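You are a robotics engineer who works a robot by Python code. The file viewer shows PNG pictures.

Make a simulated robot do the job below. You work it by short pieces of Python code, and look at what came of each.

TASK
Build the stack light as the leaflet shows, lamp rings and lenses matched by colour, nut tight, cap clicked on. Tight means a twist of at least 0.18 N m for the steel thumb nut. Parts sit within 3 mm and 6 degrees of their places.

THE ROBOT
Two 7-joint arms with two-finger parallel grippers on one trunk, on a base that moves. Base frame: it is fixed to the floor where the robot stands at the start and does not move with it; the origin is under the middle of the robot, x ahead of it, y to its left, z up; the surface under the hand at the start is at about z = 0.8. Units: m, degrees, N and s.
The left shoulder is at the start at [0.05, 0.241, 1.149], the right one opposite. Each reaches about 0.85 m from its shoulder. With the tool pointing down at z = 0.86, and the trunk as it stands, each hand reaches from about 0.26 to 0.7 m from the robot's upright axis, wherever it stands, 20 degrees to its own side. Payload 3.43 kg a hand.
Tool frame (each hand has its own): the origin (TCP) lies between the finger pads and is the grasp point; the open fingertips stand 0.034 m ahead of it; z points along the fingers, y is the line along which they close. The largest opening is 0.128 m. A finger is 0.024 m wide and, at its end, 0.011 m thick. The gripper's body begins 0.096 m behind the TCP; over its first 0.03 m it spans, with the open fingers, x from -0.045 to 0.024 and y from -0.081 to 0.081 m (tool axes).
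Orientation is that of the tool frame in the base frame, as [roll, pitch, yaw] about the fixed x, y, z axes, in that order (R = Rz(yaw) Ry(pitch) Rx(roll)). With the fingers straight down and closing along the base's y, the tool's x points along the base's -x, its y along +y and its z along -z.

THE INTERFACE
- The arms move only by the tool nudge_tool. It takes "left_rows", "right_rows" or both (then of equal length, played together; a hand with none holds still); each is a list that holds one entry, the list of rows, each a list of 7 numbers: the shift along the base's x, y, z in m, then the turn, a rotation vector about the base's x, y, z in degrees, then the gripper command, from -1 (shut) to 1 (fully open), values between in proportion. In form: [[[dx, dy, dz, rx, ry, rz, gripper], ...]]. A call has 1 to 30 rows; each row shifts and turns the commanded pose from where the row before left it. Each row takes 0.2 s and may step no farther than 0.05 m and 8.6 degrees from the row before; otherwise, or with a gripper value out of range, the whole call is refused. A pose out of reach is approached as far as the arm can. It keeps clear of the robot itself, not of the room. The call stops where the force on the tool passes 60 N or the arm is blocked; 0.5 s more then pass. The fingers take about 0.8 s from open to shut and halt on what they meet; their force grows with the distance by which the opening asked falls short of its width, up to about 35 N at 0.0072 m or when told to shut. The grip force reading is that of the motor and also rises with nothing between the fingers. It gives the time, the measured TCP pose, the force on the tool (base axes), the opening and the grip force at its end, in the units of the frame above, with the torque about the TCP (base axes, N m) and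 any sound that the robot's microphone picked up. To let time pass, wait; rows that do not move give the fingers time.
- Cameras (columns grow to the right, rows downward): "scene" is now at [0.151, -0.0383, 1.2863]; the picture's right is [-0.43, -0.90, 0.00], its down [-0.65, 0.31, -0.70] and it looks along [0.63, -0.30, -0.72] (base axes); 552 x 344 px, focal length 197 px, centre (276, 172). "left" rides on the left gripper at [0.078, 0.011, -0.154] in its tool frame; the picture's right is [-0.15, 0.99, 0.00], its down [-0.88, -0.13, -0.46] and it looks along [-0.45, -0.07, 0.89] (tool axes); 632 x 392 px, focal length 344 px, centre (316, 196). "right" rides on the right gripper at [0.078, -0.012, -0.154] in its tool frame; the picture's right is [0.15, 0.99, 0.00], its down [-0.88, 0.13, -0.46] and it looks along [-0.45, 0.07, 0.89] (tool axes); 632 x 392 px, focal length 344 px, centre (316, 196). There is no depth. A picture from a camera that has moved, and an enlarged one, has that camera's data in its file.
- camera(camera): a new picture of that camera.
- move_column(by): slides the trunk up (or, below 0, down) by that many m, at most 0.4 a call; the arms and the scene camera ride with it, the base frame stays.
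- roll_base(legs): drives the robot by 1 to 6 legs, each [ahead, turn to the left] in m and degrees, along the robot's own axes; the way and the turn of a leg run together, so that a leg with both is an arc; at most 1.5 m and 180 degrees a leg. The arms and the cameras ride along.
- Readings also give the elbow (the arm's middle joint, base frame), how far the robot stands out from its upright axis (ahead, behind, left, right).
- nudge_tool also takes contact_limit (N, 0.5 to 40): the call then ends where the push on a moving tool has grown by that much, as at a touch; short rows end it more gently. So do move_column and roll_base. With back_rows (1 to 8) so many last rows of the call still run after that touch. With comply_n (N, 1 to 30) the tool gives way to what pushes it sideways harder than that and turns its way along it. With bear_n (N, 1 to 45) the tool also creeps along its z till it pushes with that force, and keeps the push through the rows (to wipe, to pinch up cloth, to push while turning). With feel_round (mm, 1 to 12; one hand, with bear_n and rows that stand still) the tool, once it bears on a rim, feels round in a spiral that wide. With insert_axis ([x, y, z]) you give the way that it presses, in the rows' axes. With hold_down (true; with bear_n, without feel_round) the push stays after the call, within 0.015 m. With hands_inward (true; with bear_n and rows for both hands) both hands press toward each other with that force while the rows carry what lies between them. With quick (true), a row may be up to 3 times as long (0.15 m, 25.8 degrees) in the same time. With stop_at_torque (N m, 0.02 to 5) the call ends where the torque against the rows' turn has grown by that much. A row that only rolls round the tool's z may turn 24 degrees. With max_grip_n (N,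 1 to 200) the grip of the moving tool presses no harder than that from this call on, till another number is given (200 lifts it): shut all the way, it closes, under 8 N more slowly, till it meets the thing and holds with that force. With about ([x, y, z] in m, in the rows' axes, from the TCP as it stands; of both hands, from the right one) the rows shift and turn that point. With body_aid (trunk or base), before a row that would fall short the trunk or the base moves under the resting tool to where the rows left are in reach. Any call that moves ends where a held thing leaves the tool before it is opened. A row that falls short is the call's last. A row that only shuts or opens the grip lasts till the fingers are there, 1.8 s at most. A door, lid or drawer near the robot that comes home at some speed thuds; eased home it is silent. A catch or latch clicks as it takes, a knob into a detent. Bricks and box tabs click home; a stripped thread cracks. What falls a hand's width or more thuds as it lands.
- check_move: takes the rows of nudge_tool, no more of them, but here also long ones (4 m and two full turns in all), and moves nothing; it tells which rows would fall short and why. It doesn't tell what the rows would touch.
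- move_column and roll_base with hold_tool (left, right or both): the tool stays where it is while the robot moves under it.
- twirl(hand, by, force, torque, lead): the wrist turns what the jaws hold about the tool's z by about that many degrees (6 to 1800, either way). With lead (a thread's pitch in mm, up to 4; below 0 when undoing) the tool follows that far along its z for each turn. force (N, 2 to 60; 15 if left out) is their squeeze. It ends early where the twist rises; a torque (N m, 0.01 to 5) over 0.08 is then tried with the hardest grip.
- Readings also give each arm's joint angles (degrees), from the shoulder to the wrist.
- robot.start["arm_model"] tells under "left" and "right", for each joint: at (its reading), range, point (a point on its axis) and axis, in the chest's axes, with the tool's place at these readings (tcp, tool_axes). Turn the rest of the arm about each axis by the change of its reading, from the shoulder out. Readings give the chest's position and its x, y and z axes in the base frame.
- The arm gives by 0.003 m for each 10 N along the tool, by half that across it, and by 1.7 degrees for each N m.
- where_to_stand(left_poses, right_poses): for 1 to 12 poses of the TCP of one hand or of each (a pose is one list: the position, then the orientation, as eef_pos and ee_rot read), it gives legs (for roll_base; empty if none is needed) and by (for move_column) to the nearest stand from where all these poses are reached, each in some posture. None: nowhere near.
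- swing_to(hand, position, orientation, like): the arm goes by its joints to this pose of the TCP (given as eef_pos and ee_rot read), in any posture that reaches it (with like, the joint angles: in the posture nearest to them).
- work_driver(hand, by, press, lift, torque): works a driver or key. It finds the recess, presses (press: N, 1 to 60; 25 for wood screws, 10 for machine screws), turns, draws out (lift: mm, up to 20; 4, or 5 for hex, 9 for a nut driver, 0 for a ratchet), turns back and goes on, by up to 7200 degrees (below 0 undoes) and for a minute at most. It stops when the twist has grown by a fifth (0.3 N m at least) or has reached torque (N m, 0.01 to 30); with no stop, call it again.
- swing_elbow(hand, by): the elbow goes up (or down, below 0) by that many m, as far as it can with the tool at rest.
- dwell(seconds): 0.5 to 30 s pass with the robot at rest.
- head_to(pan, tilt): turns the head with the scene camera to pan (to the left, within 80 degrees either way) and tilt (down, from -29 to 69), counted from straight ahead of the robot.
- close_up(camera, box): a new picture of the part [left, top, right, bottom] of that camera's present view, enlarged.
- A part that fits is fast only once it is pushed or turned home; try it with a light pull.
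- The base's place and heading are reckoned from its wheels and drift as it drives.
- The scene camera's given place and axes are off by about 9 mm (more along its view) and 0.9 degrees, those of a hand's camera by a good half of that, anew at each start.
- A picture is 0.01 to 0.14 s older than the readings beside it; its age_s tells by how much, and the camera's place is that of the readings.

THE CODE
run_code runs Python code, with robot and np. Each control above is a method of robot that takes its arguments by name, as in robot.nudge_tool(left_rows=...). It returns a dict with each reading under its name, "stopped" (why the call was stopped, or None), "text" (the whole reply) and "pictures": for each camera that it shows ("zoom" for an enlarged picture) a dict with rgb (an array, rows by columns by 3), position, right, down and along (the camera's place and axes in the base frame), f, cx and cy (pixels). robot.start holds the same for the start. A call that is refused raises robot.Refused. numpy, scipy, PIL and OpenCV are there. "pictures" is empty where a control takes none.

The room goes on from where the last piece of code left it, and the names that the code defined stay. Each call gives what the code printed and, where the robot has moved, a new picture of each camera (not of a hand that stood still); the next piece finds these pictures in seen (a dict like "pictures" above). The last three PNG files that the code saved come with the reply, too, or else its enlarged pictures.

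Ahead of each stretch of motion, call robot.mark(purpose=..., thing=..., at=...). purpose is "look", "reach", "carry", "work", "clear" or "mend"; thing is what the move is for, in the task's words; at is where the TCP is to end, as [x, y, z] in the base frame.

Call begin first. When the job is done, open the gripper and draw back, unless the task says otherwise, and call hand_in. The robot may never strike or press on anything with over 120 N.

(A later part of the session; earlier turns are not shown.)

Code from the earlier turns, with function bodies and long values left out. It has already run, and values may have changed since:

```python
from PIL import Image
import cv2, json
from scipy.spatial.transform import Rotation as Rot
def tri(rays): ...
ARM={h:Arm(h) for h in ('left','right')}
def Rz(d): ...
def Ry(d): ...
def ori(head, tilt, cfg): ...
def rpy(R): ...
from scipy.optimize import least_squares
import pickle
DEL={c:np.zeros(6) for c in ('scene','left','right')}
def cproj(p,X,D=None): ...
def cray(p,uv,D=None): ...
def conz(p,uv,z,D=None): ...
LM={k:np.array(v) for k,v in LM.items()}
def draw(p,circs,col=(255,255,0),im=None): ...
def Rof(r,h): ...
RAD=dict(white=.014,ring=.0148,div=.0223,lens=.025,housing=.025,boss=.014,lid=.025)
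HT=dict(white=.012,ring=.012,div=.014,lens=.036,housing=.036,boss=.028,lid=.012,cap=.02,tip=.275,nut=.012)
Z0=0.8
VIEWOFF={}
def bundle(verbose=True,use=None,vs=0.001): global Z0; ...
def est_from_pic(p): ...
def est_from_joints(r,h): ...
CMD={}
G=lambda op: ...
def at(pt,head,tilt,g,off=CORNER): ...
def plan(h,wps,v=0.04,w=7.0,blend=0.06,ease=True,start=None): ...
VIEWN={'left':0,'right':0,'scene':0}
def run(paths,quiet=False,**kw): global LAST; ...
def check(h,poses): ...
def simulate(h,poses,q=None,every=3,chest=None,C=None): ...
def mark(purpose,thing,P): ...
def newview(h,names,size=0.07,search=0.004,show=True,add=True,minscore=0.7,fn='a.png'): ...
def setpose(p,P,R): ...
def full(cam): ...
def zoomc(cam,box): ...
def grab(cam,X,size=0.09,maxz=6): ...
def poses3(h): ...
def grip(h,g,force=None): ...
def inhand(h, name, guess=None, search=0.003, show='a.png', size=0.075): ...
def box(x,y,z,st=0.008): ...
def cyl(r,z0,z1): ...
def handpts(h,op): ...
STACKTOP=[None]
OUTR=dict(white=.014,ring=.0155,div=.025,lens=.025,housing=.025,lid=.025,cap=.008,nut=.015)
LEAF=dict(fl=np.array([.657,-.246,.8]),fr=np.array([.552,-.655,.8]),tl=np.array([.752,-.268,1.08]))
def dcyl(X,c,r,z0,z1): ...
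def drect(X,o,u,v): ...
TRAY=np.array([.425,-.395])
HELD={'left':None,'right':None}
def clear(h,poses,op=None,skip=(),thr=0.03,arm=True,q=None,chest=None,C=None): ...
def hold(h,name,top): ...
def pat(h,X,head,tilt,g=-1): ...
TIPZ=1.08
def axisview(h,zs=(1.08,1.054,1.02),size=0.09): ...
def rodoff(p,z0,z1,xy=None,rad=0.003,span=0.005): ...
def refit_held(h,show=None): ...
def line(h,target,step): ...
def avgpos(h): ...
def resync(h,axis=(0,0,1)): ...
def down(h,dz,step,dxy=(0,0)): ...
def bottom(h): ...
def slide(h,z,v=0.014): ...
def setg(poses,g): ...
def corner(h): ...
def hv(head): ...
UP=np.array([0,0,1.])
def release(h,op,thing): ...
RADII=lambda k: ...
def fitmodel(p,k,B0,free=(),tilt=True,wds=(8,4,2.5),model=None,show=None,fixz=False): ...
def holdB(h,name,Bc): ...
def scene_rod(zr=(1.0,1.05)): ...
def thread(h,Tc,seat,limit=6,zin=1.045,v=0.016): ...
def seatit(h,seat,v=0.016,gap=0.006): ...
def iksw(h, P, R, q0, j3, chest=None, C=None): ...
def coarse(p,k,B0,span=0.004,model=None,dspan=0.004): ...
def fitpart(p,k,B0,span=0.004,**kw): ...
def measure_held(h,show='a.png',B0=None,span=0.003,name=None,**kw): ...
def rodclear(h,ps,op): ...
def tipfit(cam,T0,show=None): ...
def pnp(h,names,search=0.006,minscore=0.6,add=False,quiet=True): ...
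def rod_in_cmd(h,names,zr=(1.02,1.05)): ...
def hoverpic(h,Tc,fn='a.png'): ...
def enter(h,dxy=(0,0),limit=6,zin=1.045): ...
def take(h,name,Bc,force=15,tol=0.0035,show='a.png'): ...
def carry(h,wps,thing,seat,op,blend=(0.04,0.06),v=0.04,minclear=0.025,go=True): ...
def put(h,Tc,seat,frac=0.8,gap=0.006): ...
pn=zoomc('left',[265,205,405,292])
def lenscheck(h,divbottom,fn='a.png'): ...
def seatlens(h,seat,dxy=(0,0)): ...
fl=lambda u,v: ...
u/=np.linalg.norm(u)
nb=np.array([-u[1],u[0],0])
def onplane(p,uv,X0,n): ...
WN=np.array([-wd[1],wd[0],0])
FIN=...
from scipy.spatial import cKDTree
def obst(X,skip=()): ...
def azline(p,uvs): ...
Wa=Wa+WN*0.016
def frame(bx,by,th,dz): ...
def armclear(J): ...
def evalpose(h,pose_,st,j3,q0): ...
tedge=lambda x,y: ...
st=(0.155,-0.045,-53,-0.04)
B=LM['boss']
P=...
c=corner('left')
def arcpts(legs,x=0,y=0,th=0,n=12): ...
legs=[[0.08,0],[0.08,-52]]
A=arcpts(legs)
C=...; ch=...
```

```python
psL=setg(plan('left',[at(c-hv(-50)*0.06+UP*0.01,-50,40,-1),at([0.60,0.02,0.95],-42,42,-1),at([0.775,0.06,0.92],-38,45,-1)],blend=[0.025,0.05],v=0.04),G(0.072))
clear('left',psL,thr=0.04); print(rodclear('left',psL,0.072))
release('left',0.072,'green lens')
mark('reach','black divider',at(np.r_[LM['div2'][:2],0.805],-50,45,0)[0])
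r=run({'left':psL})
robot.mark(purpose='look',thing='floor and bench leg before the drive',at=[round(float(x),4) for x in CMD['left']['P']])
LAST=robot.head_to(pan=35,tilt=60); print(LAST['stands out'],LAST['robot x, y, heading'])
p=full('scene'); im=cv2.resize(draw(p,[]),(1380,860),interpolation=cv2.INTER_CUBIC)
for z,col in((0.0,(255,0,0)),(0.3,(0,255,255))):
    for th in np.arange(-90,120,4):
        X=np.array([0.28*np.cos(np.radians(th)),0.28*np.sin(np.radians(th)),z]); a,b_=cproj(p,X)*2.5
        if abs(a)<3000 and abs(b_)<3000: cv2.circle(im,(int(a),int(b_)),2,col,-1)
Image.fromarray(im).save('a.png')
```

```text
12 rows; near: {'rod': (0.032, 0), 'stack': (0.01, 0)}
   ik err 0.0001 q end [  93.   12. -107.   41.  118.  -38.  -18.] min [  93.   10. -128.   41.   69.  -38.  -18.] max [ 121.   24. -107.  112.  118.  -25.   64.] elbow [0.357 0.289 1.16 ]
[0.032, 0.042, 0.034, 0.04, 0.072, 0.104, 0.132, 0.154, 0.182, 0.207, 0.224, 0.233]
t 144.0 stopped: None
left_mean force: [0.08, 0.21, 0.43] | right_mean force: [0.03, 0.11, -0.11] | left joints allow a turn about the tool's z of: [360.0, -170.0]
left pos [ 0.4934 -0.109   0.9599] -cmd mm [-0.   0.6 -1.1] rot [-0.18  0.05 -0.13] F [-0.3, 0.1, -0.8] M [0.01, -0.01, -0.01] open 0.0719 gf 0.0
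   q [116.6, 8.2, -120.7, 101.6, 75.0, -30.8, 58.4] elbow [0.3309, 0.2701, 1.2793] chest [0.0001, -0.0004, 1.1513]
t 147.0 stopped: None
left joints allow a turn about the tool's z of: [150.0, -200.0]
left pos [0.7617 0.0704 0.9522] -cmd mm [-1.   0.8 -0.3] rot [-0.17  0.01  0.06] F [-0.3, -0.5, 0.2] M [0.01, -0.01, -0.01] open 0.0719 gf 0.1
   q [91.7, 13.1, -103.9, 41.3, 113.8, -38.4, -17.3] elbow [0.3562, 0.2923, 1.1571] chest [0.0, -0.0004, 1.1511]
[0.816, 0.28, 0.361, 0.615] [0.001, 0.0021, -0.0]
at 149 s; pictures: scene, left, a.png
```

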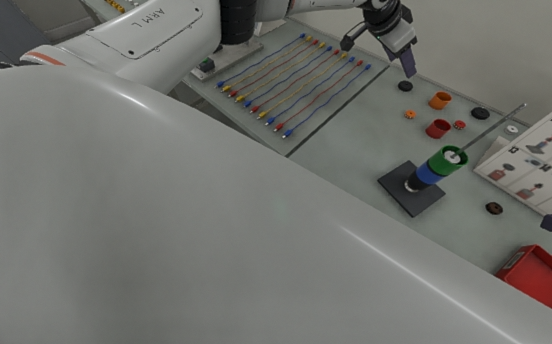

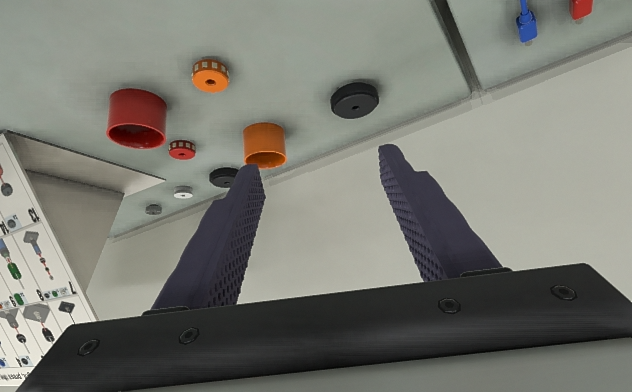

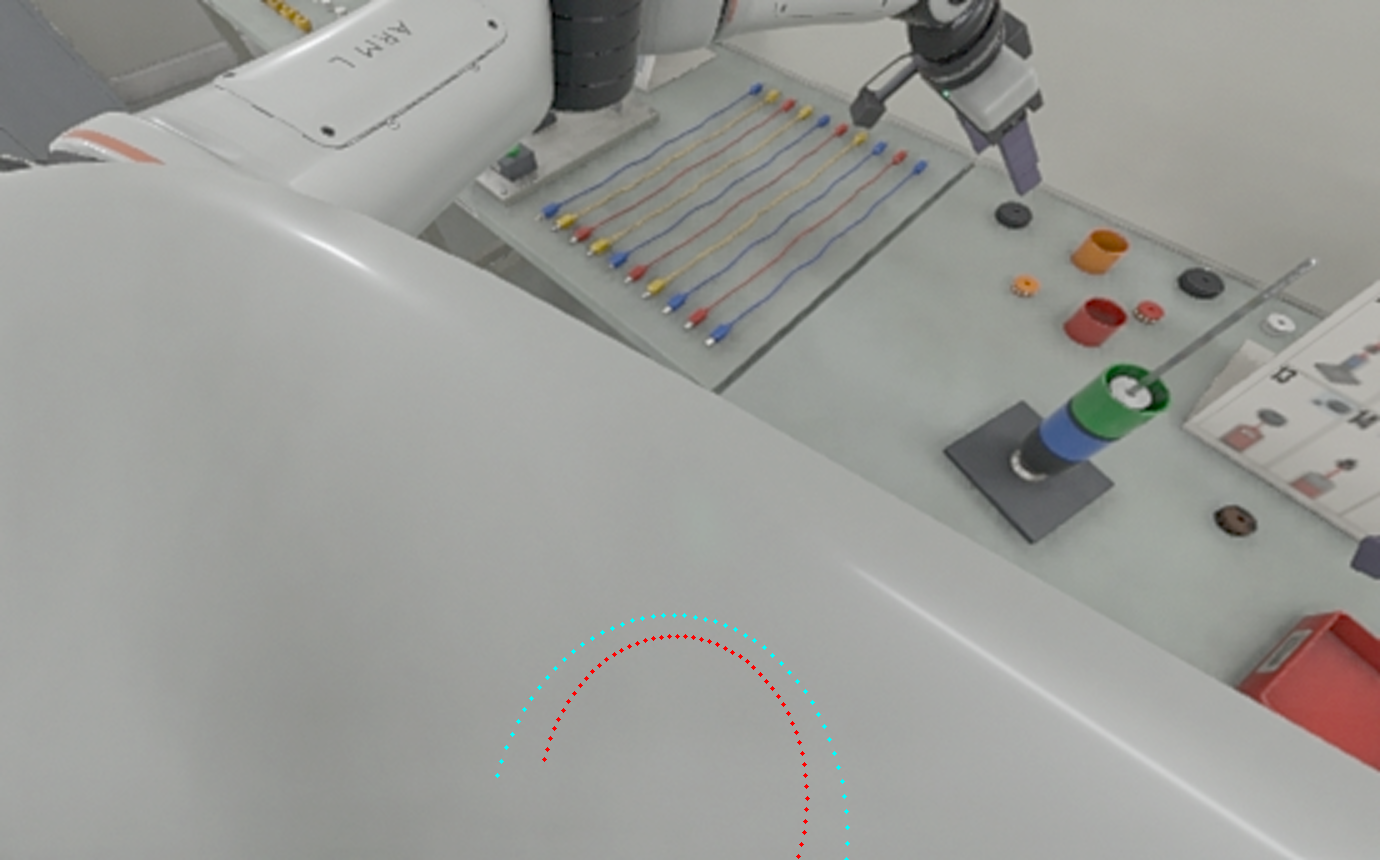

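```python
def pz(t): return [float(x) for x in t[0]]+rpy(t[1])
B=LM['boss']
for hdr in(-130,-145):
    L=[pz(at(np.r_[LM['nut'][:2],0.804],-81,47,0)),pz(at(np.r_[LM['w4'][:2],0.803],-70,45,0)),pz(at(np.r_[LM['div2'][:2],0.805],-50,45,0)),pz(at([B[0],B[1],1.1],hdr,45,0)),pz(at([B[0],B[1],0.955],hdr,45,0))]
    print(hdr,robot.where_to_stand(left_poses=L)['text'].replace('\n',' '))
o=newview('left',['div2','oring','olens','rlens','rring','w4'],search=0.006,minscore=0.65,show=False)
f=bundle(False)
pn2=zoomc('left',[100,170,205,235]); Image.fromarray(draw(pn2,[(LM['nut'],0.015)])[::-1,::-1]).resize((1264,784),Image.LANCZOS).save('a.png')
pf=zoomc('left',[0,110,200,392]); im=draw(pf,[])
for X in list(FIN[::3])+[LEAF['fl']+(LEAF['tl']-LEAF['fl'])*t for t in np.linspace(0,1,20)]:
    a,b_=cproj(pf,X); cv2.circle(im,(int(a),int(b_)),1,(255,0,0),-1)
Image.fromarray(im[::-1,::-1]).resize((1264,784)).save('b.png')
```

```text
-130 legs: [[0.15, 0.0], [0.0, -90.0]] by: -0.1
-145 legs: [[0.15, 0.0], [0.0, -90.0]] by: -0.1
div2 d mm [-0.11 -0.4 ] r 20.75 score 0.68 0.79 
oring d mm [-0.3  -0.26] r 14.86 score 0.97 0.83 
olens d mm [-1.58  0.49] r 24.68 score 0.78 0.69 
rlens d mm [-0.87  0.06] r 24.74 score 0.94 0.87 
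rring d mm [-1.29  0.99] r 15.11 score 0.94 0.52 
w4 d mm [-3.53  3.91] r 13.87 score 0.94 0.88 
cost 60.2 n 69 Z0 0.7996 pad [0.0118 0.0648]
scene [-0.2   0.16  0.23] [-7.1  3.6 -6.9]
left [0.45 0.18 0.31] [-3.1  0.1 -7.6]
right [ 0.42  0.12 -0.24] [-3.3 -9.  13.8]
{'boss': 29.47, 'div': 15.94, 'housing': 35.85, 'lens': 36.02, 'lid': 12.0, 'ring': 12.07, 'white': 11.96} {'boss': 14.1, 'div': 20.98, 'housing': 24.98, 'lens': 24.92, 'lid': 25.07, 'ring': 15.0, 'white': 14.07}
(('scene', 0), 'div4', array([-0.1, -1. ]), 0.0)
('left', 0) [-0.05 -0.01  0.04] [0.22 0.42 0.19]
('left', 1) [ 0.06 -0.05  0.13] [0.   0.13 0.27]
('left', 2) [-0.   -0.02  0.03] [-0.38  0.18  0.02]
('left', 4) [ 0.13 -0.11 -0.06] [-0.48 -0.25 -0.12]
('left', 8) [-0.06 -0.02  0.02] [ 0.22  0.43 -0.36]
('left', 17) [ 0.1   0.1  -0.13] [-0.21 -0.05  0.28]
('left', 43) [-0.18  0.11 -0.08] [ 0.21 -0.78 -0.57]
('right', 0) [-0.04  0.02  0.04] [-0.07 -0.3   0.1 ]
('right', 1) [ 0.22  0.02 -0.  ] [ 0.68 -0.13  0.1 ]
('right', 4) [-0.13 -0.05 -0.11] [-1.13  0.47 -0.23]
at 149 s; pictures: scene, a.png, b.png
```

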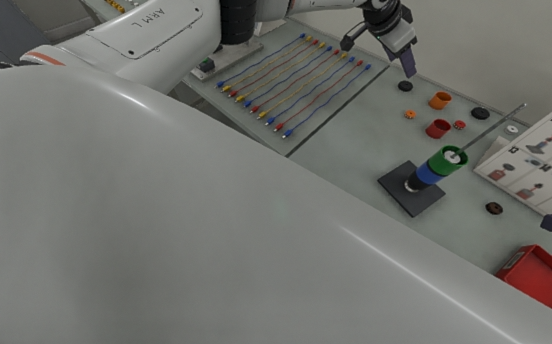

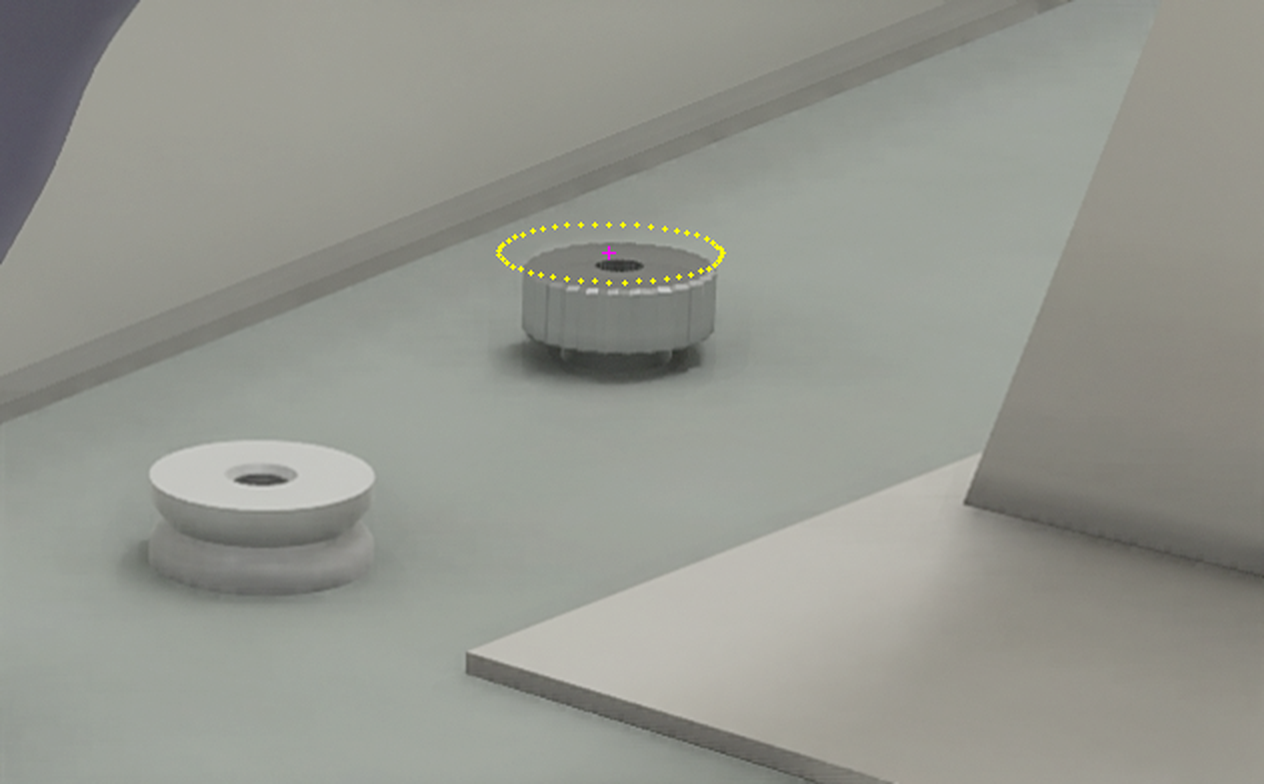

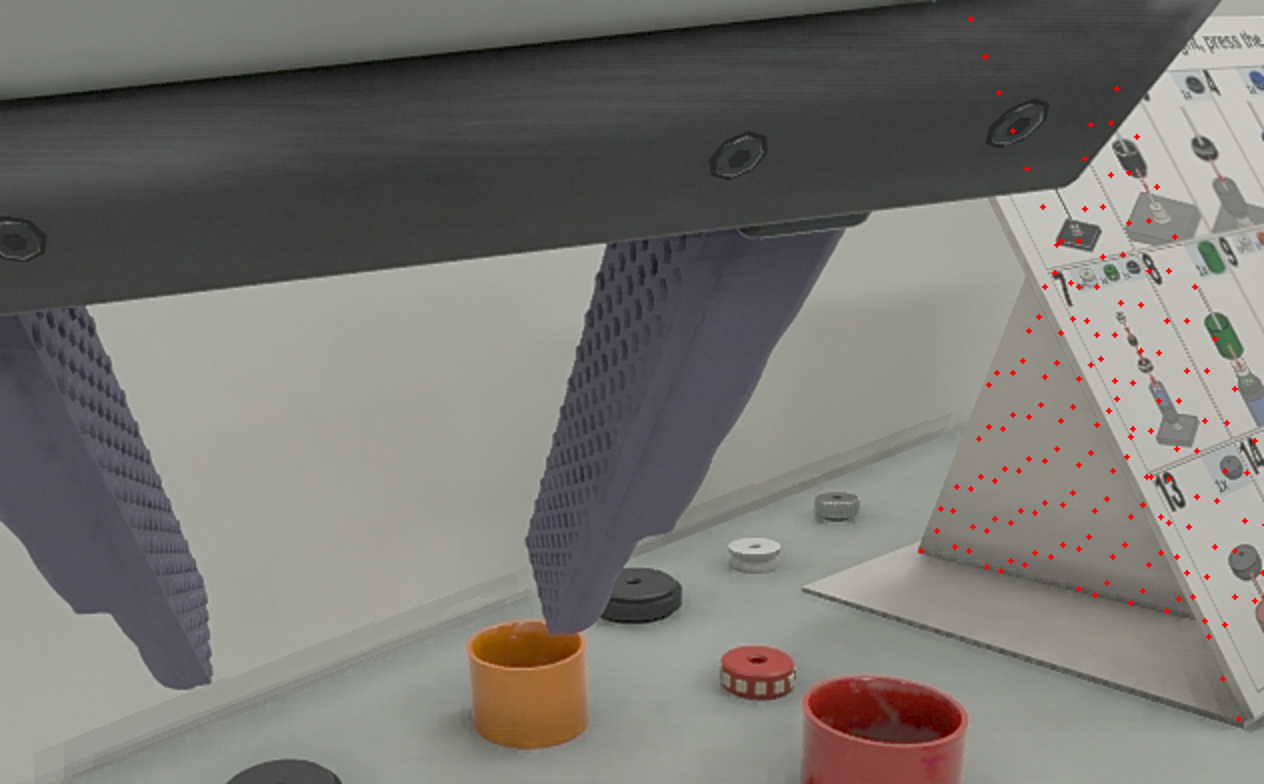

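```python
LEAF['tl']=LEAF['fl']+nb*0.149+UP*0.259
FIN=np.array([LEAF['fl']+u*0.083+nb*(a*0.176+b*0.117)+UP*b*0.203 for a in np.linspace(0,1,25) for b in np.linspace(0,1,35) if a+b<=1.001]); FT=cKDTree(FIN)
Dv=VIEWOFF[('left',VIEWN['left'])]
r1=cray(pn2,fl(619,265),DEL['left']+Dv); r2=cray(pn,fl(184,205)); print(tri([r1,r2]))
for z in(0.012,0.013,0.014): 
    X=conz(pn2,fl(619,265),Z0+z,DEL['left']+Dv); print(z,X,conz(pn,fl(184,205),Z0+z),'dia',np.linalg.norm(conz(pn2,fl(522,268),Z0+z,DEL['left']+Dv)-conz(pn2,fl(717,268),Z0+z,DEL['left']+Dv)))
LM['nut']=conz(pn2,fl(619,265),Z0+0.013,DEL['left']+Dv); OUTR['nut']=0.0135
nutp=pz(at(np.r_[LM['nut'][:2],0.804],-81,47,0)); d2=pz(at(np.r_[LM['div2'][:2],0.805],-50,45,0))
print('nut',robot.where_to_stand(left_poses=[nutp])['text'].replace('\n',' '))
print('nut+div2',robot.where_to_stand(left_poses=[nutp,d2])['text'].replace('\n',' '))
w4p=pz(at(np.r_[LM['w4'][:2],0.803],-70,45,0))
print('w4',robot.where_to_stand(left_poses=[w4p,d2])['text'].replace('\n',' '))
for hdr in(-120,-135,-150):
    print('w4+rod',hdr,robot.where_to_stand(left_poses=[w4p,d2,pz(at([B[0],B[1],1.1],hdr,45,0)),pz(at([B[0],B[1],0.955],hdr,45,0))])['text'].replace('\n',' '))
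for hd,t in((-78,45),(-82,45),(-80,50),(-84,50),(-87,50)):
    P,R,g=at(np.r_[LM['nut'][:2],Z0+0.003],hd,t,0); d=obst(handpts('left',0.042)@R.T+P); print(hd,t,{k:round(float(d[k]),3) for k in('wall','fin','leaflet','foot')})
```

```text
(array([ 0.8739, -0.4214,  0.8135]), [np.float64(0.0007583179194616547), np.float64(0.0007583179194615319)])
0.012 [ 0.8757 -0.425   0.8116] [ 0.8816 -0.4335  0.8116] dia 0.026264092192492105
0.013 [ 0.8745 -0.4219  0.8126] [ 0.8785 -0.4288  0.8126] dia 0.026130259575089566
0.014 [ 0.8733 -0.4188  0.8136] [ 0.8754 -0.4242  0.8136] dia 0.025996426957686974
nut legs: [[0.15, 0.0], [0.0, -90.0]] by: -0.1
nut+div2 legs: [[0.15, 0.0], [0.0, -90.0]] by: -0.1
w4 legs: [[0.15, 0.0], [0.0, -60.0]] by: -0.2
w4+rod -120 legs: [[0.15, 0.0], [0.0, -60.0]] by: -0.2
w4+rod -135 legs: [[0.15, 0.0], [0.0, -60.0]] by: -0.2
w4+rod -150 legs: [[0.15, 0.0], [0.0, -60.0]] by: -0.2
-78 45 {'wall': 0.02, 'fin': 0.007, 'leaflet': 0.006, 'foot': 0.035}
-82 45 {'wall': 0.014, 'fin': 0.014, 'leaflet': 0.017, 'foot': 0.035}
-80 50 {'wall': 0.021, 'fin': 0.012, 'leaflet': 0.023, 'foot': 0.034}
-84 50 {'wall': 0.014, 'fin': 0.019, 'leaflet': 0.035, 'foot': 0.034}
-87 50 {'wall': 0.009, 'fin': 0.023, 'leaflet': 0.043, 'foot': 0.035}
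at 149 s; pictures: scene
```

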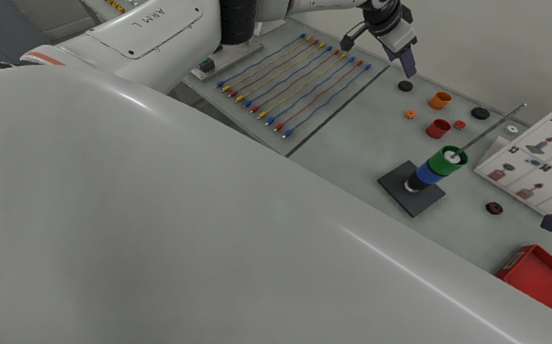

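```python
for x,y in((0.93,0.2),(0.95,0.2),(0.97,0.2),(0.93,0.3),(0.95,0.3),(0.97,0.25),(0.99,0.2),(0.9,0.4),(0.93,0.4)):
    r_=robot.where_to_stand(left_poses=[pz(at([x,y,0.95],0,40,0))]); L=r_['legs']
    print(x,y,None if L is None else np.round(arcpts(L)[-1],3) if L else [],r_['by'])
```

```text
0.93 0.2 [  0.15   0.   -30.  ] 0.0
0.95 0.2 [  0.15   0.   -30.  ] 0.0
0.97 0.2 [  0.15   0.   -30.  ] 0.0
0.93 0.3 [  0.15   0.   -30.  ] 0.0
0.95 0.3 [  0.15   0.   -30.  ] 0.0
0.97 0.25 [  0.15   0.   -30.  ] 0.0
0.99 0.2 [  0.15   0.   -30.  ] 0.0
0.9 0.4 [  0.15   0.   -30.  ] 0.0
0.93 0.4 [  0.15   0.   -30.  ] 0.0
at 149 s; pictures: scene
```

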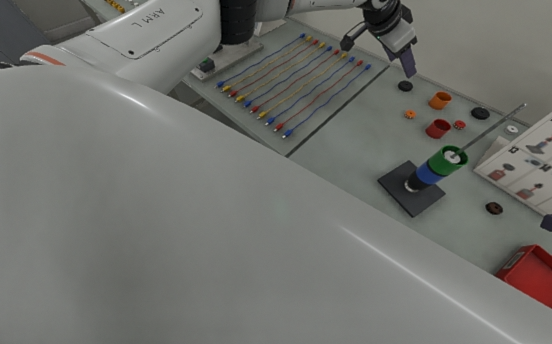

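```python
P_=CMD['left']['P']+[0.11,0,0]; R_=CMD['left']['R']; q=np.radians(LAST['left_joint angles']); qs=[]
for x,y,th in arcpts([[0.045,-55]],x=0.11):
    ch,C=frame(x,y,th,0); q,e=ARM['left'].ik(C.T@(P_-ch),C.T@R_,q); J=ARM['left'].fk(q)[2]@C.T+ch; qs.append(np.r_[np.degrees(q),e*1000,J[3]*100])
print(np.array(qs)[[2,5,8,11]].round(0),x,y); print({k:round(float(v),3) for k,v in obst(handpts('left',.072)@R_.T+P_).items() if v<0.12})
pickle.dump((LM,DEL,HT,RAD,Z0),open('state.pkl','wb'))
mark('reach','black divider',at(np.r_[LM['div2'][:2],0.805],-50,45,0)[0])
r=robot.roll_base(legs=[[0.11,0]]); LAST=r; print(r['text'])
```

```text
[[ 102.   41. -118.   72.  102.  -30.    5.    0.   51.   35.  119.]
 [ 115.   67. -128.   91.   86.  -31.   18.    0.   53.   37.  120.]
 [ 127.   99. -128.  104.   75.  -46.   14.    0.   53.   38.  112.]
 [ 126.  128. -109.  111.   72.  -62.    1.    0.   50.   34.  104.]] 0.14841074914548494 -0.019995370392148104
{'wall': 0.093, 'div2': 0.105}
t: 150.1
left_eef_pos: [0.8701, 0.0702, 0.9527]
left_ee_rot: [-179.8, 45.1, 142.2]
left_force: [0.5, -0.4, -1.2]
left_moment: [0.01, 0.01, -0.03]
left_opening: 0.0719
left_gripper_force: 0.0
left_joint angles: [91.7, 13.1, -104.0, 41.3, 113.7, -38.4, -17.3]
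left_elbow: [0.4607, 0.2932, 1.1564]
right_eef_pos: [0.5446, -0.3002, 0.9823]
right_ee_rot: [179.8, 45.2, -148.2]
right_force: [0.8, 0.2, 0.9]
right_moment: [-0.01, 0.02, 0.03]
right_opening: 0.0503
right_gripper_force: 0.1
right_joint angles: [48.6, 96.7, -51.4, 131.7, -93.2, 40.0, -173.1]
right_elbow: [0.1501, -0.5495, 1.1759]
trunk travel left (down, up): [-0.322, 0.079]
robot x, y, heading: [0.1035, 0.0001, -0.1]
stands out: [0.817, 0.28, 0.36, 0.615]
chest position: [0.1078, 0.001, 1.1504]
chest axes: [[1.0, -0.0003, -0.0007], [0.0003, 1.0, 0.0], [0.0007, 0.0, 1.0]]
head pan, tilt: [35.1, 60.1]
at 150 s; pictures: scene, right, left
```

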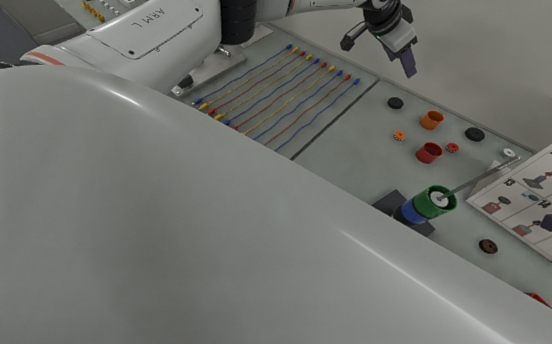

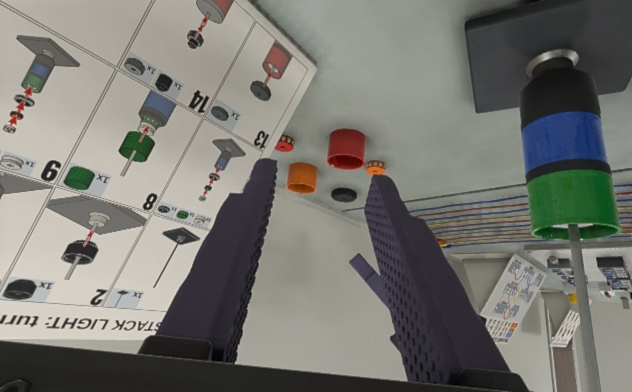

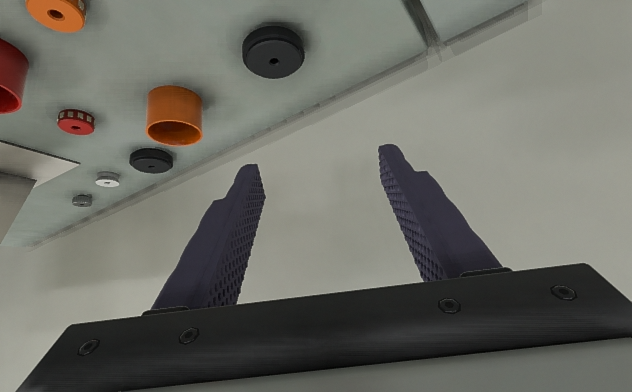

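```python
r=robot.roll_base(legs=[[0.047,-55]],hold_tool='left'); LAST=r; print(r['text'])
```

```text
t: 158.9
left_eef_pos: [0.8671, 0.0797, 0.9524]
left_ee_rot: [-179.6, 45.0, 143.2]
left_force: [0.4, 0.6, 0.3]
left_moment: [0.0, -0.03, 0.0]
left_opening: 0.0719
left_gripper_force: 0.1
left_joint angles: [123.0, 128.5, -108.5, 111.1, 73.4, -59.5, 1.3]
left_elbow: [0.4931, 0.3469, 1.0493]
right_eef_pos: [0.1584, -0.5498, 0.9823]
right_ee_rot: [179.7, 45.3, 157.5]
right_force: [1.0, 0.1, -0.3]
right_moment: [-0.01, 0.01, 0.05]
right_opening: 0.0503
right_gripper_force: 0.1
right_joint angles: [50.2, 96.6, -53.3, 131.7, -93.6, 39.9, -173.0]
right_elbow: [-0.279, -0.3772, 1.1754]
trunk travel left (down, up): [-0.323, 0.078]
robot x, y, heading: [0.1493, -0.0209, -54.5]
stands out: [0.483, 0.28, 0.698, 0.615]
chest position: [0.1483, -0.0194, 1.1519]
chest axes: [[0.5823, -0.813, 0.0], [0.813, 0.5823, 0.0], [0.0, 0.0, 1.0]]
head pan, tilt: [35.1, 60.1]
at 159 s; pictures: scene, right, left
```

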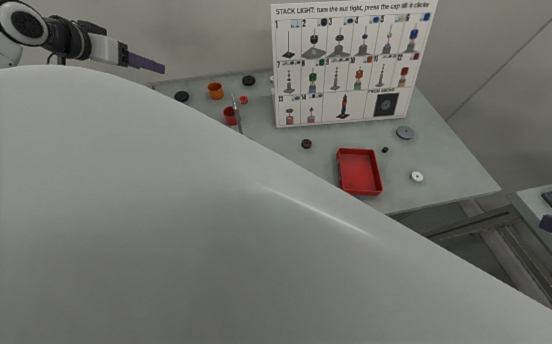

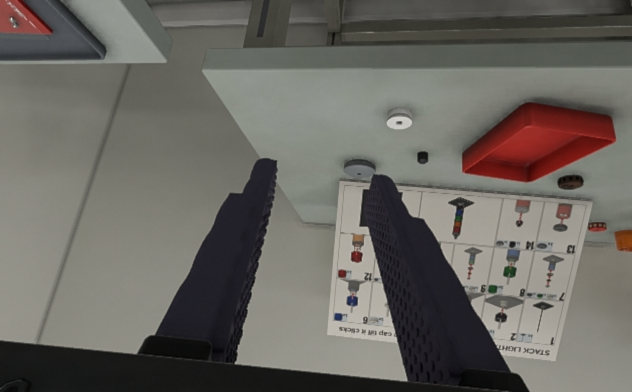

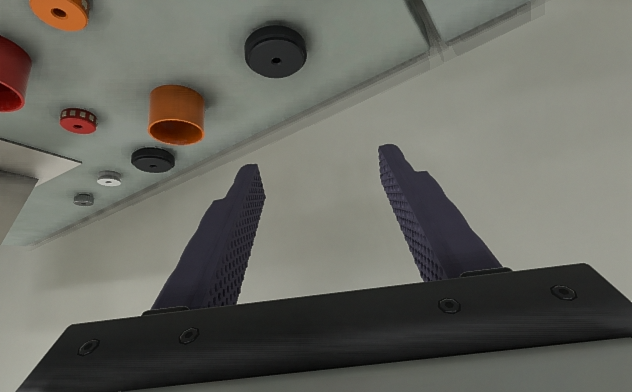

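```python
def avgrot(h):
    p=robot.camera(camera=h)['pictures'][h]; p['cam']=h
    return Rot.from_matrix([Rof(LAST,h),est_from_pic(p)[1],est_from_joints(LAST,h)[1]]).mean().as_matrix()
def rebase(h,tilt):
    Rm=avgrot(h); yv=Rm[:,1]; hd=np.degrees(np.arctan2(-yv[0],yv[1])); R=ori(hd,tilt,'B')
    CMD[h]=dict(P=avgpos(h),R=R,g=CMD[h]['g']); VIEWN[h]+=1; print(h,'heading',round(hd,2),'rot diff',np.degrees(Rot.from_matrix(Rm@R.T).as_rotvec()).round(2),CMD[h]['P']); return hd
hL=rebase('left',45); hR=rebase('right',45)
def moveworld(x,c=np.array([0.6,-0.2,0])):
    global Wa,WN,FIN,FT,TRAY,u,nb
    R=Rz(np.degrees(x[2])); T=lambda X:(X-c)@R.T+c+np.r_[x[:2],0]
    for n in LM: LM[n]=T(LM[n])
    for n in LEAF: LEAF[n]=T(LEAF[n])
    Wa=T(Wa); WN=R@WN; FIN=T(FIN); FT=cKDTree(FIN); TRAY=T(np.r_[TRAY,0])[:2]; u=R@u; nb=R@nb
def register(sets,search=0.016,minscore=0.62,apply=True):
    import io,contextlib
    obs=[]
    for cam,names in sets.items():
        with contextlib.redirect_stdout(io.StringIO()): o=newview(cam,names,search=search,show=False,add=False)
        for f in o.values():
            print(cam,f['name'],((f['C']-LM[f['name']])*1000).round(1)[:2],round(f['score'],2))
            if f['score']>minscore: obs.append(f)
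    cams=list(sets); c=np.array([0.6,-0.2,0])
    def res(x):
        R=Rz(np.degrees(x[2])); out=[]
        for f in obs:
            p=f['p']; i=cams.index(p['cam']); X=(LM[f['name']]-c)@R.T+c+np.r_[x[:2],0]; dist=np.linalg.norm(X-p['position'])
            out+=list((cproj(p,X,DEL[p['cam']]+x[3+6*i:9+6*i])-f['uv'])/p['f']/np.hypot(0.0005,0.0003/dist))
        for i,cm in enumerate(cams): k=2 if cm=='scene' else 1; out+=list(x[3+6*i:6+6*i]/0.003/k)+list(x[6+6*i:9+6*i]/0.0008/k)
        return np.array(out)
    f=least_squares(res,np.zeros(3+6*len(cams)),x_scale=0.001,loss='soft_l1'); x=f.x
    print('shift mm',(x[:2]*1000).round(2),'turn',round(np.degrees(x[2]),3),'cost',round(f.cost,1))
    for i,cm in enumerate(cams): print(cm,np.degrees(x[3+6*i:6+6*i]).round(2),(x[6+6*i:9+6*i]*1000).round(2))
    if apply: moveworld(x[:3])
    return x,cams
x,cams=register(dict(left=['div2','olens','rring','div4','w4','oring'],right=['wR','burnt','rring'],scene=['div2','olens','div4','burnt','wR']),search=0.022)
```

```text
left heading -37.19 rot diff [-0.22  0.21 -0.  ] [0.8682 0.0791 0.9525]
right heading -22.36 rot diff [ 0.06 -0.36 -0.  ] [ 0.1589 -0.5491  0.9825]
left div2 [-2.4 11.8] 0.65
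left olens [-1.2 12.7] 0.95
left rring [ 0.2 13. ] 0.94
left div4 [-0.1 14.7] 0.72
left w4 [ 1.  16.2] 0.96
left oring [-1.3 10.7] 0.72
right wR [3.6 3.9] 0.97
right burnt [-4.2  4.3] 0.84
right rring [-14.7   4.4] 0.73
scene div2 [-1.7 11.2] 0.59
scene olens [-0.5 10.9] 0.88
scene div4 [ 1.3 11.3] 0.58
scene burnt [2.2 6.7] 0.94
scene wR [5.5 4.3] 0.98
shift mm [1.45 6.83] turn 0.809 cost 2.3
left [-0.12  0.02 -0.19] [ 0.29  0.13 -0.07]
right [-0.16 -0.03  0.21] [-0.29 -0.03 -0.17]
scene [ 0.03  0.03 -0.04] [-0.13 -0.24  0.18]
at 159 s; pictures: 639_zoom.png, 640_zoom.png, 641_zoom.png
```

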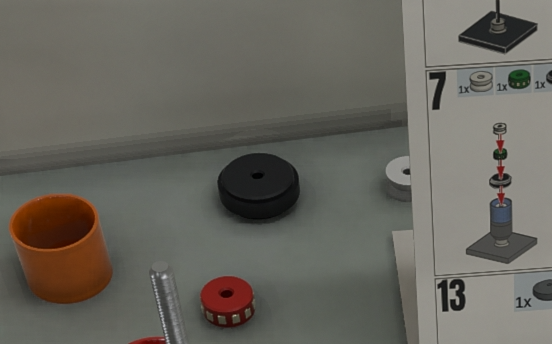

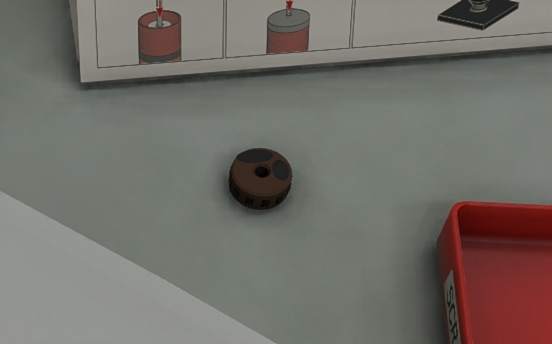

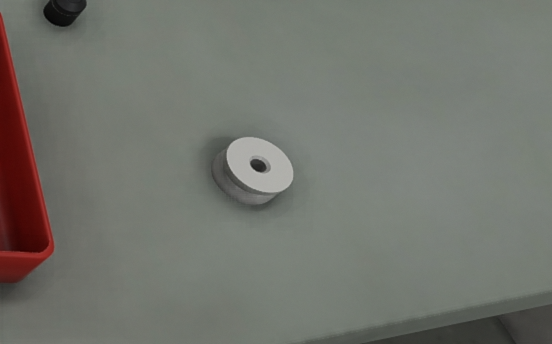

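```python
scene_rod((1.056,1.076)); B=LM['boss']; print(B)
m=measure_held('left',None,np.r_[LM['div2'][:2],Z0],name='div2'); Dc=m['B']
hd=-52
ps=setg(plan('left',[at(np.r_[Dc[:2],0.865]-hv(hd)*0.008,hd,45,0),at(Dc+[0,0,0.005],hd,45,0)],blend=0.03,v=0.025),G(0.072)); q=clear('left',ps,thr=0.05)
for hr in(-130,-145):
    p3=plan('left',[at(np.r_[Dc[:2],0.89]-hv(hd)*0.02,hd-5,45,1),at([0.62,-0.07,1.135],hr+15,45,1),at([B[0],B[1],1.097],hr,45,1)],start=dict(zip('PRg',ps[-1])),v=0.04); q2=clear('left',setg(p3,G(.05)),q=q,skip=('div2',))
    p4=plan('left',[at([B[0],B[1],0.9545],hr,45,1)],start=dict(zip('PRg',p3[-1])),v=0.03); clear('left',setg(p4,G(.05)),q=q2)
    check('left',ps+p3+p4)
```

```text
scene rod offset mm -0.05 0.7
[ 0.5025 -0.1132  0.8291]
part at [0.8964 0.0263 0.7993] off mm [-0.46  0.58 -0.35] tilt [ 0.34 -0.1 ] inl 0.93 rms 0.23 []
8 rows; near: {'table': (0.005, 7), 'div2': (0.011, 6)}
   ik err 0.0001 q end [ 131.  123. -134.   94.   87.  -42.  -26.] min [ 123.  123. -134.   94.   74.  -58.  -26.] max [ 131.  128. -110.  110.   87.  -42.   -1.] elbow [0.529 0.325 1.04 ]
17 rows; near: {'table': (0.019, 0), 'rod': (0.027, 15)}
   ik err 0.0 q end [130.  99. -92. 131. 138. -84. -31.] min [ 125.   99. -130.   95.   88.  -96.  -36.] max [131. 124. -88. 131. 138. -45. -27.] elbow [0.612 0.278 1.133]
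7 rows; near: {'rod': (0.022, 6), 'stack': (0.001, 6)}
   ik err 0.0002 q end [ 117.  111. -111.  139.  120.  -69.  -50.] min [ 117.  101. -111.  132.  120.  -83.  -50.] max [129. 111. -93. 139. 137. -69. -33.] elbow [0.567 0.318 1.102]
30 rows: every row is in reach
18 rows; near: {'table': (0.02, 0), 'rod': (0.028, 17)}
   ik err 0.0 q end [130.  92. -98. 123. 143. -88. -47.] min [ 126.   92. -130.   95.   88. -101.  -47.] max [132. 124. -93. 123. 143. -45. -27.] elbow [0.63  0.255 1.154]
7 rows; near: {'rod': (0.022, 6), 'stack': (0.001, 6)}
   ik err 0.0002 q end [ 117.  101. -113.  130.  128.  -74.  -64.] min [ 117.   93. -113.  124.  128.  -87.  -64.] max [129. 101. -99. 130. 142. -74. -49.] elbow [0.604 0.287 1.126]
30 rows: every row is in reach
at 159 s; pictures: scene, 643_zoom.png, 645_zoom.png
```

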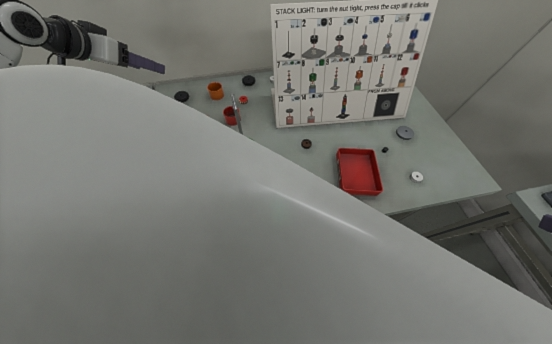

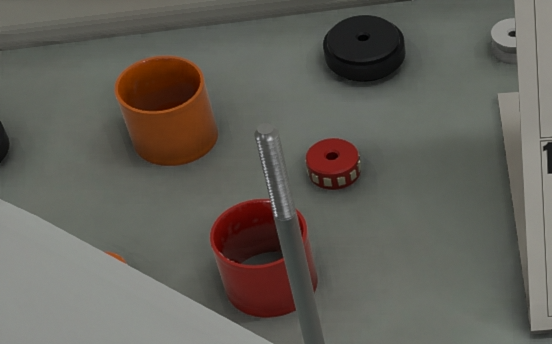

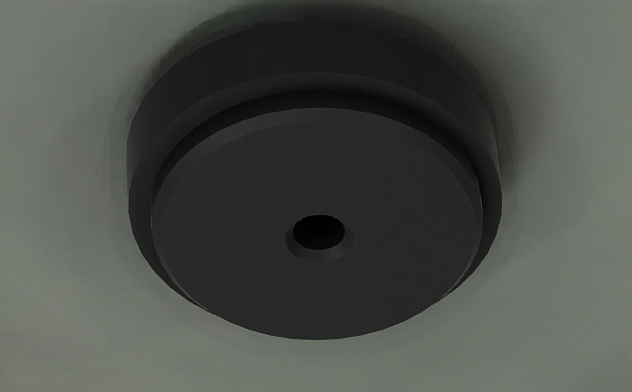

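```python
r=run({'left':ps})
m=take('left','div2',Dc)
```

```text
t 161.0 stopped: None
left joints allow a turn about the tool's z of: [140.0, -200.0]
left pos [0.8862 0.0396 0.8372] -cmd mm [-0.7  1.1  0.4] rot [-0.23  0.45 -0.19] F [-0.5, -1.0, -0.1] M [0.01, 0.0, 0.0] open 0.0719 gf 0.0
   q [131.7, 122.8, -133.3, 93.3, 87.4, -43.3, -26.7] elbow [0.5305, 0.3218, 1.0366] chest [0.1482, -0.0194, 1.1517]
part at [0.8957 0.0254 0.7986] off mm [-0.72 -0.82 -0.99] tilt [ 0.21 -0.32] inl 0.97 rms 0.24 []
corner-part mm [0.7 0.8 5.6]
t 162.7 stopped: None
left_mean force: [0.13, 0.11, 0.1] | right_mean force: [-0.1, 0.0, -0.14] | left joints allow a turn about the tool's z of: [140.0, -200.0]
left pos [0.8862 0.0393 0.837 ] -cmd mm [-0.7  0.8  0.2] rot [-0.23  0.45 -0.19] F [-0.6, -0.4, 0.4] M [0.01, 0.03, 0.05] open 0.0477 gf 13.3
   q [131.6, 122.8, -133.4, 93.3, 87.4, -43.3, -26.6] elbow [0.5305, 0.3218, 1.0366] chest [0.1482, -0.0195, 1.1517]
part at [0.8981 0.0241 0.799 ] off mm [ 2.35 -1.3   0.34] tilt [-0.07 -0.54] inl 0.96 rms 0.24 []
at 163 s; pictures: scene, left, a.png
```

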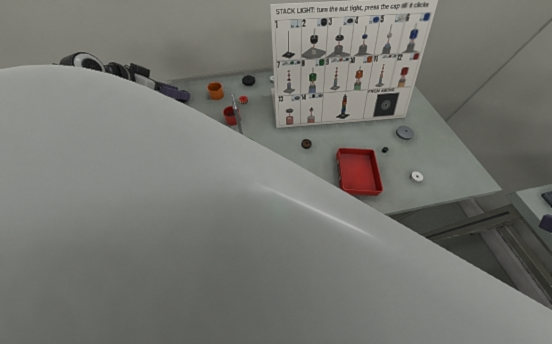

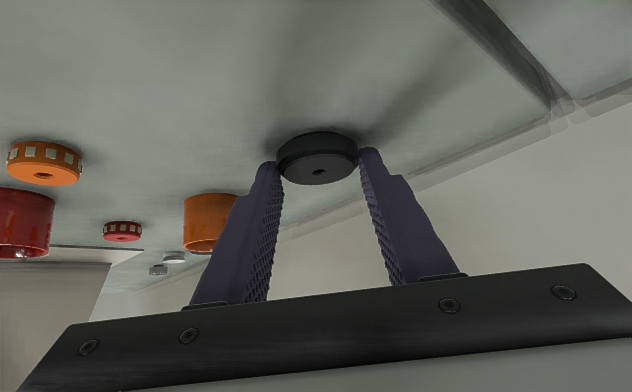

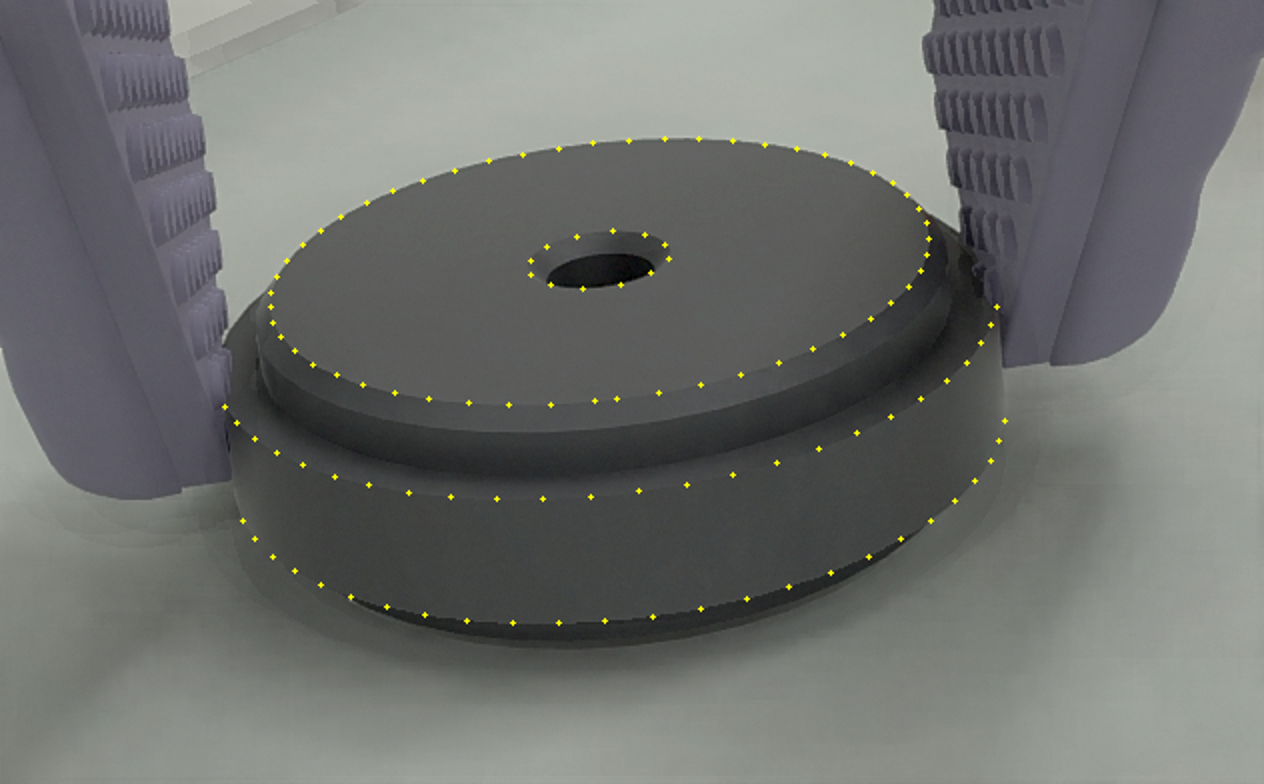

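```python
def pnp(h,names,search=0.008,minscore=0.6,add=False):
    import io,contextlib
    with contextlib.redirect_stdout(io.StringIO()): o=newview(h,names,search=search,show=False,add=add,minscore=minscore)
    o=[f for f in o.values() if f['score']>minscore]; c=CMD[h]; d0=avgpos(h)-c['P']; r0=Rot.from_matrix(avgrot(h)@c['R'].T).as_rotvec()
    def res(x):
        q=setpose(dict(cam=h),c['P']+x[3:],Rot.from_rotvec(x[:3]).as_matrix()@c['R']); out=[]
        for f in o:
            pp=dict(f['p']); pp.update(q); dist=np.linalg.norm(LM[f['name']]-q['position'])
            out+=list((cproj(pp,LM[f['name']])-f['uv'])/pp['f']/np.hypot(0.0005,0.0003/dist))
        return np.r_[out,(x[:3]-r0)/0.0025,(x[3:]-d0)/0.0008]
    x=least_squares(res,np.zeros(6),x_scale=0.001,loss='soft_l1').x
    print('used',[f['name'] for f in o],'readings',np.degrees(r0).round(2),(d0*1000).round(1),'true-cmd: rot',np.degrees(x[:3]).round(2),'mm',(x[3:]*1000).round(2)); return x
HR=-142; B=LM['boss']; b=bottom('left')
ps=carry('left',[pat('left',b+[-0.012,0.005,0.08],-57,45),pat('left',[0.61,-0.07,1.135],HR+12,45),pat('left',[B[0],B[1],TIPZ+0.014],HR,45)],'black divider onto the rod',0.9495,0.048,blend=(0.04,0.06))
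m=measure_held('left','b.png'); holdB('left','div2',m['B'])
Tc=rod_in_cmd('left',['wR','burnt']); hoverpic('left',Tc)
```

```text
18 rows; near: {'table': (0.02, 0), 'rod': (0.029, 17), 'part-rod': (0.021, 16)}
   ik err 0.0 q end [131.  94. -97. 124. 142. -88. -44.] min [ 127.   94. -130.   95.   87. -101.  -44.] max [133. 123. -93. 124. 142. -45. -27.] elbow [0.626 0.26  1.149]
rod [0.321, 0.323, 0.317, 0.301, 0.284, 0.269, 0.254, 0.228, 0.202, 0.177, 0.152, 0.133, 0.116, 0.095, 0.069, 0.044, 0.031, 0.029]
t 166.8 stopped: None
left joints allow a turn about the tool's z of: [120.0, -210.0]
left pos [ 0.5171 -0.1012  1.1315] -cmd mm [ 0.2  0.8 -0.3] rot [ 0.4   0.06 -0.05] F [-0.1, -0.9, 0.4] M [-0.02, -0.02, -0.01] open 0.0476 gf 13.4
   q [125.6, 93.8, -92.4, 123.7, 142.6, -88.2, -44.6] elbow [0.6245, 0.261, 1.1493] chest [0.1473, -0.0192, 1.15]
part at [ 0.5029 -0.1128  1.0926] off mm [ 0.41  0.4  -1.38] tilt [ 1.23 -1.59] inl 0.96 rms 0.23 []
used ['wR'] readings [ 0.39  0.12 -0.13] [ 0.3  0.5 -1. ] true-cmd: rot [ 0.3   0.12 -0.1 ] mm [ 0.37  0.29 -0.78]
rod side offset -0.08 score 0.84 tip-nominal mm [-0.28 -0.53  0.81] PART-TIP mm [ 0.69  0.93 11.8 ]
at 167 s; pictures: scene, left, b.png, a.png
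```

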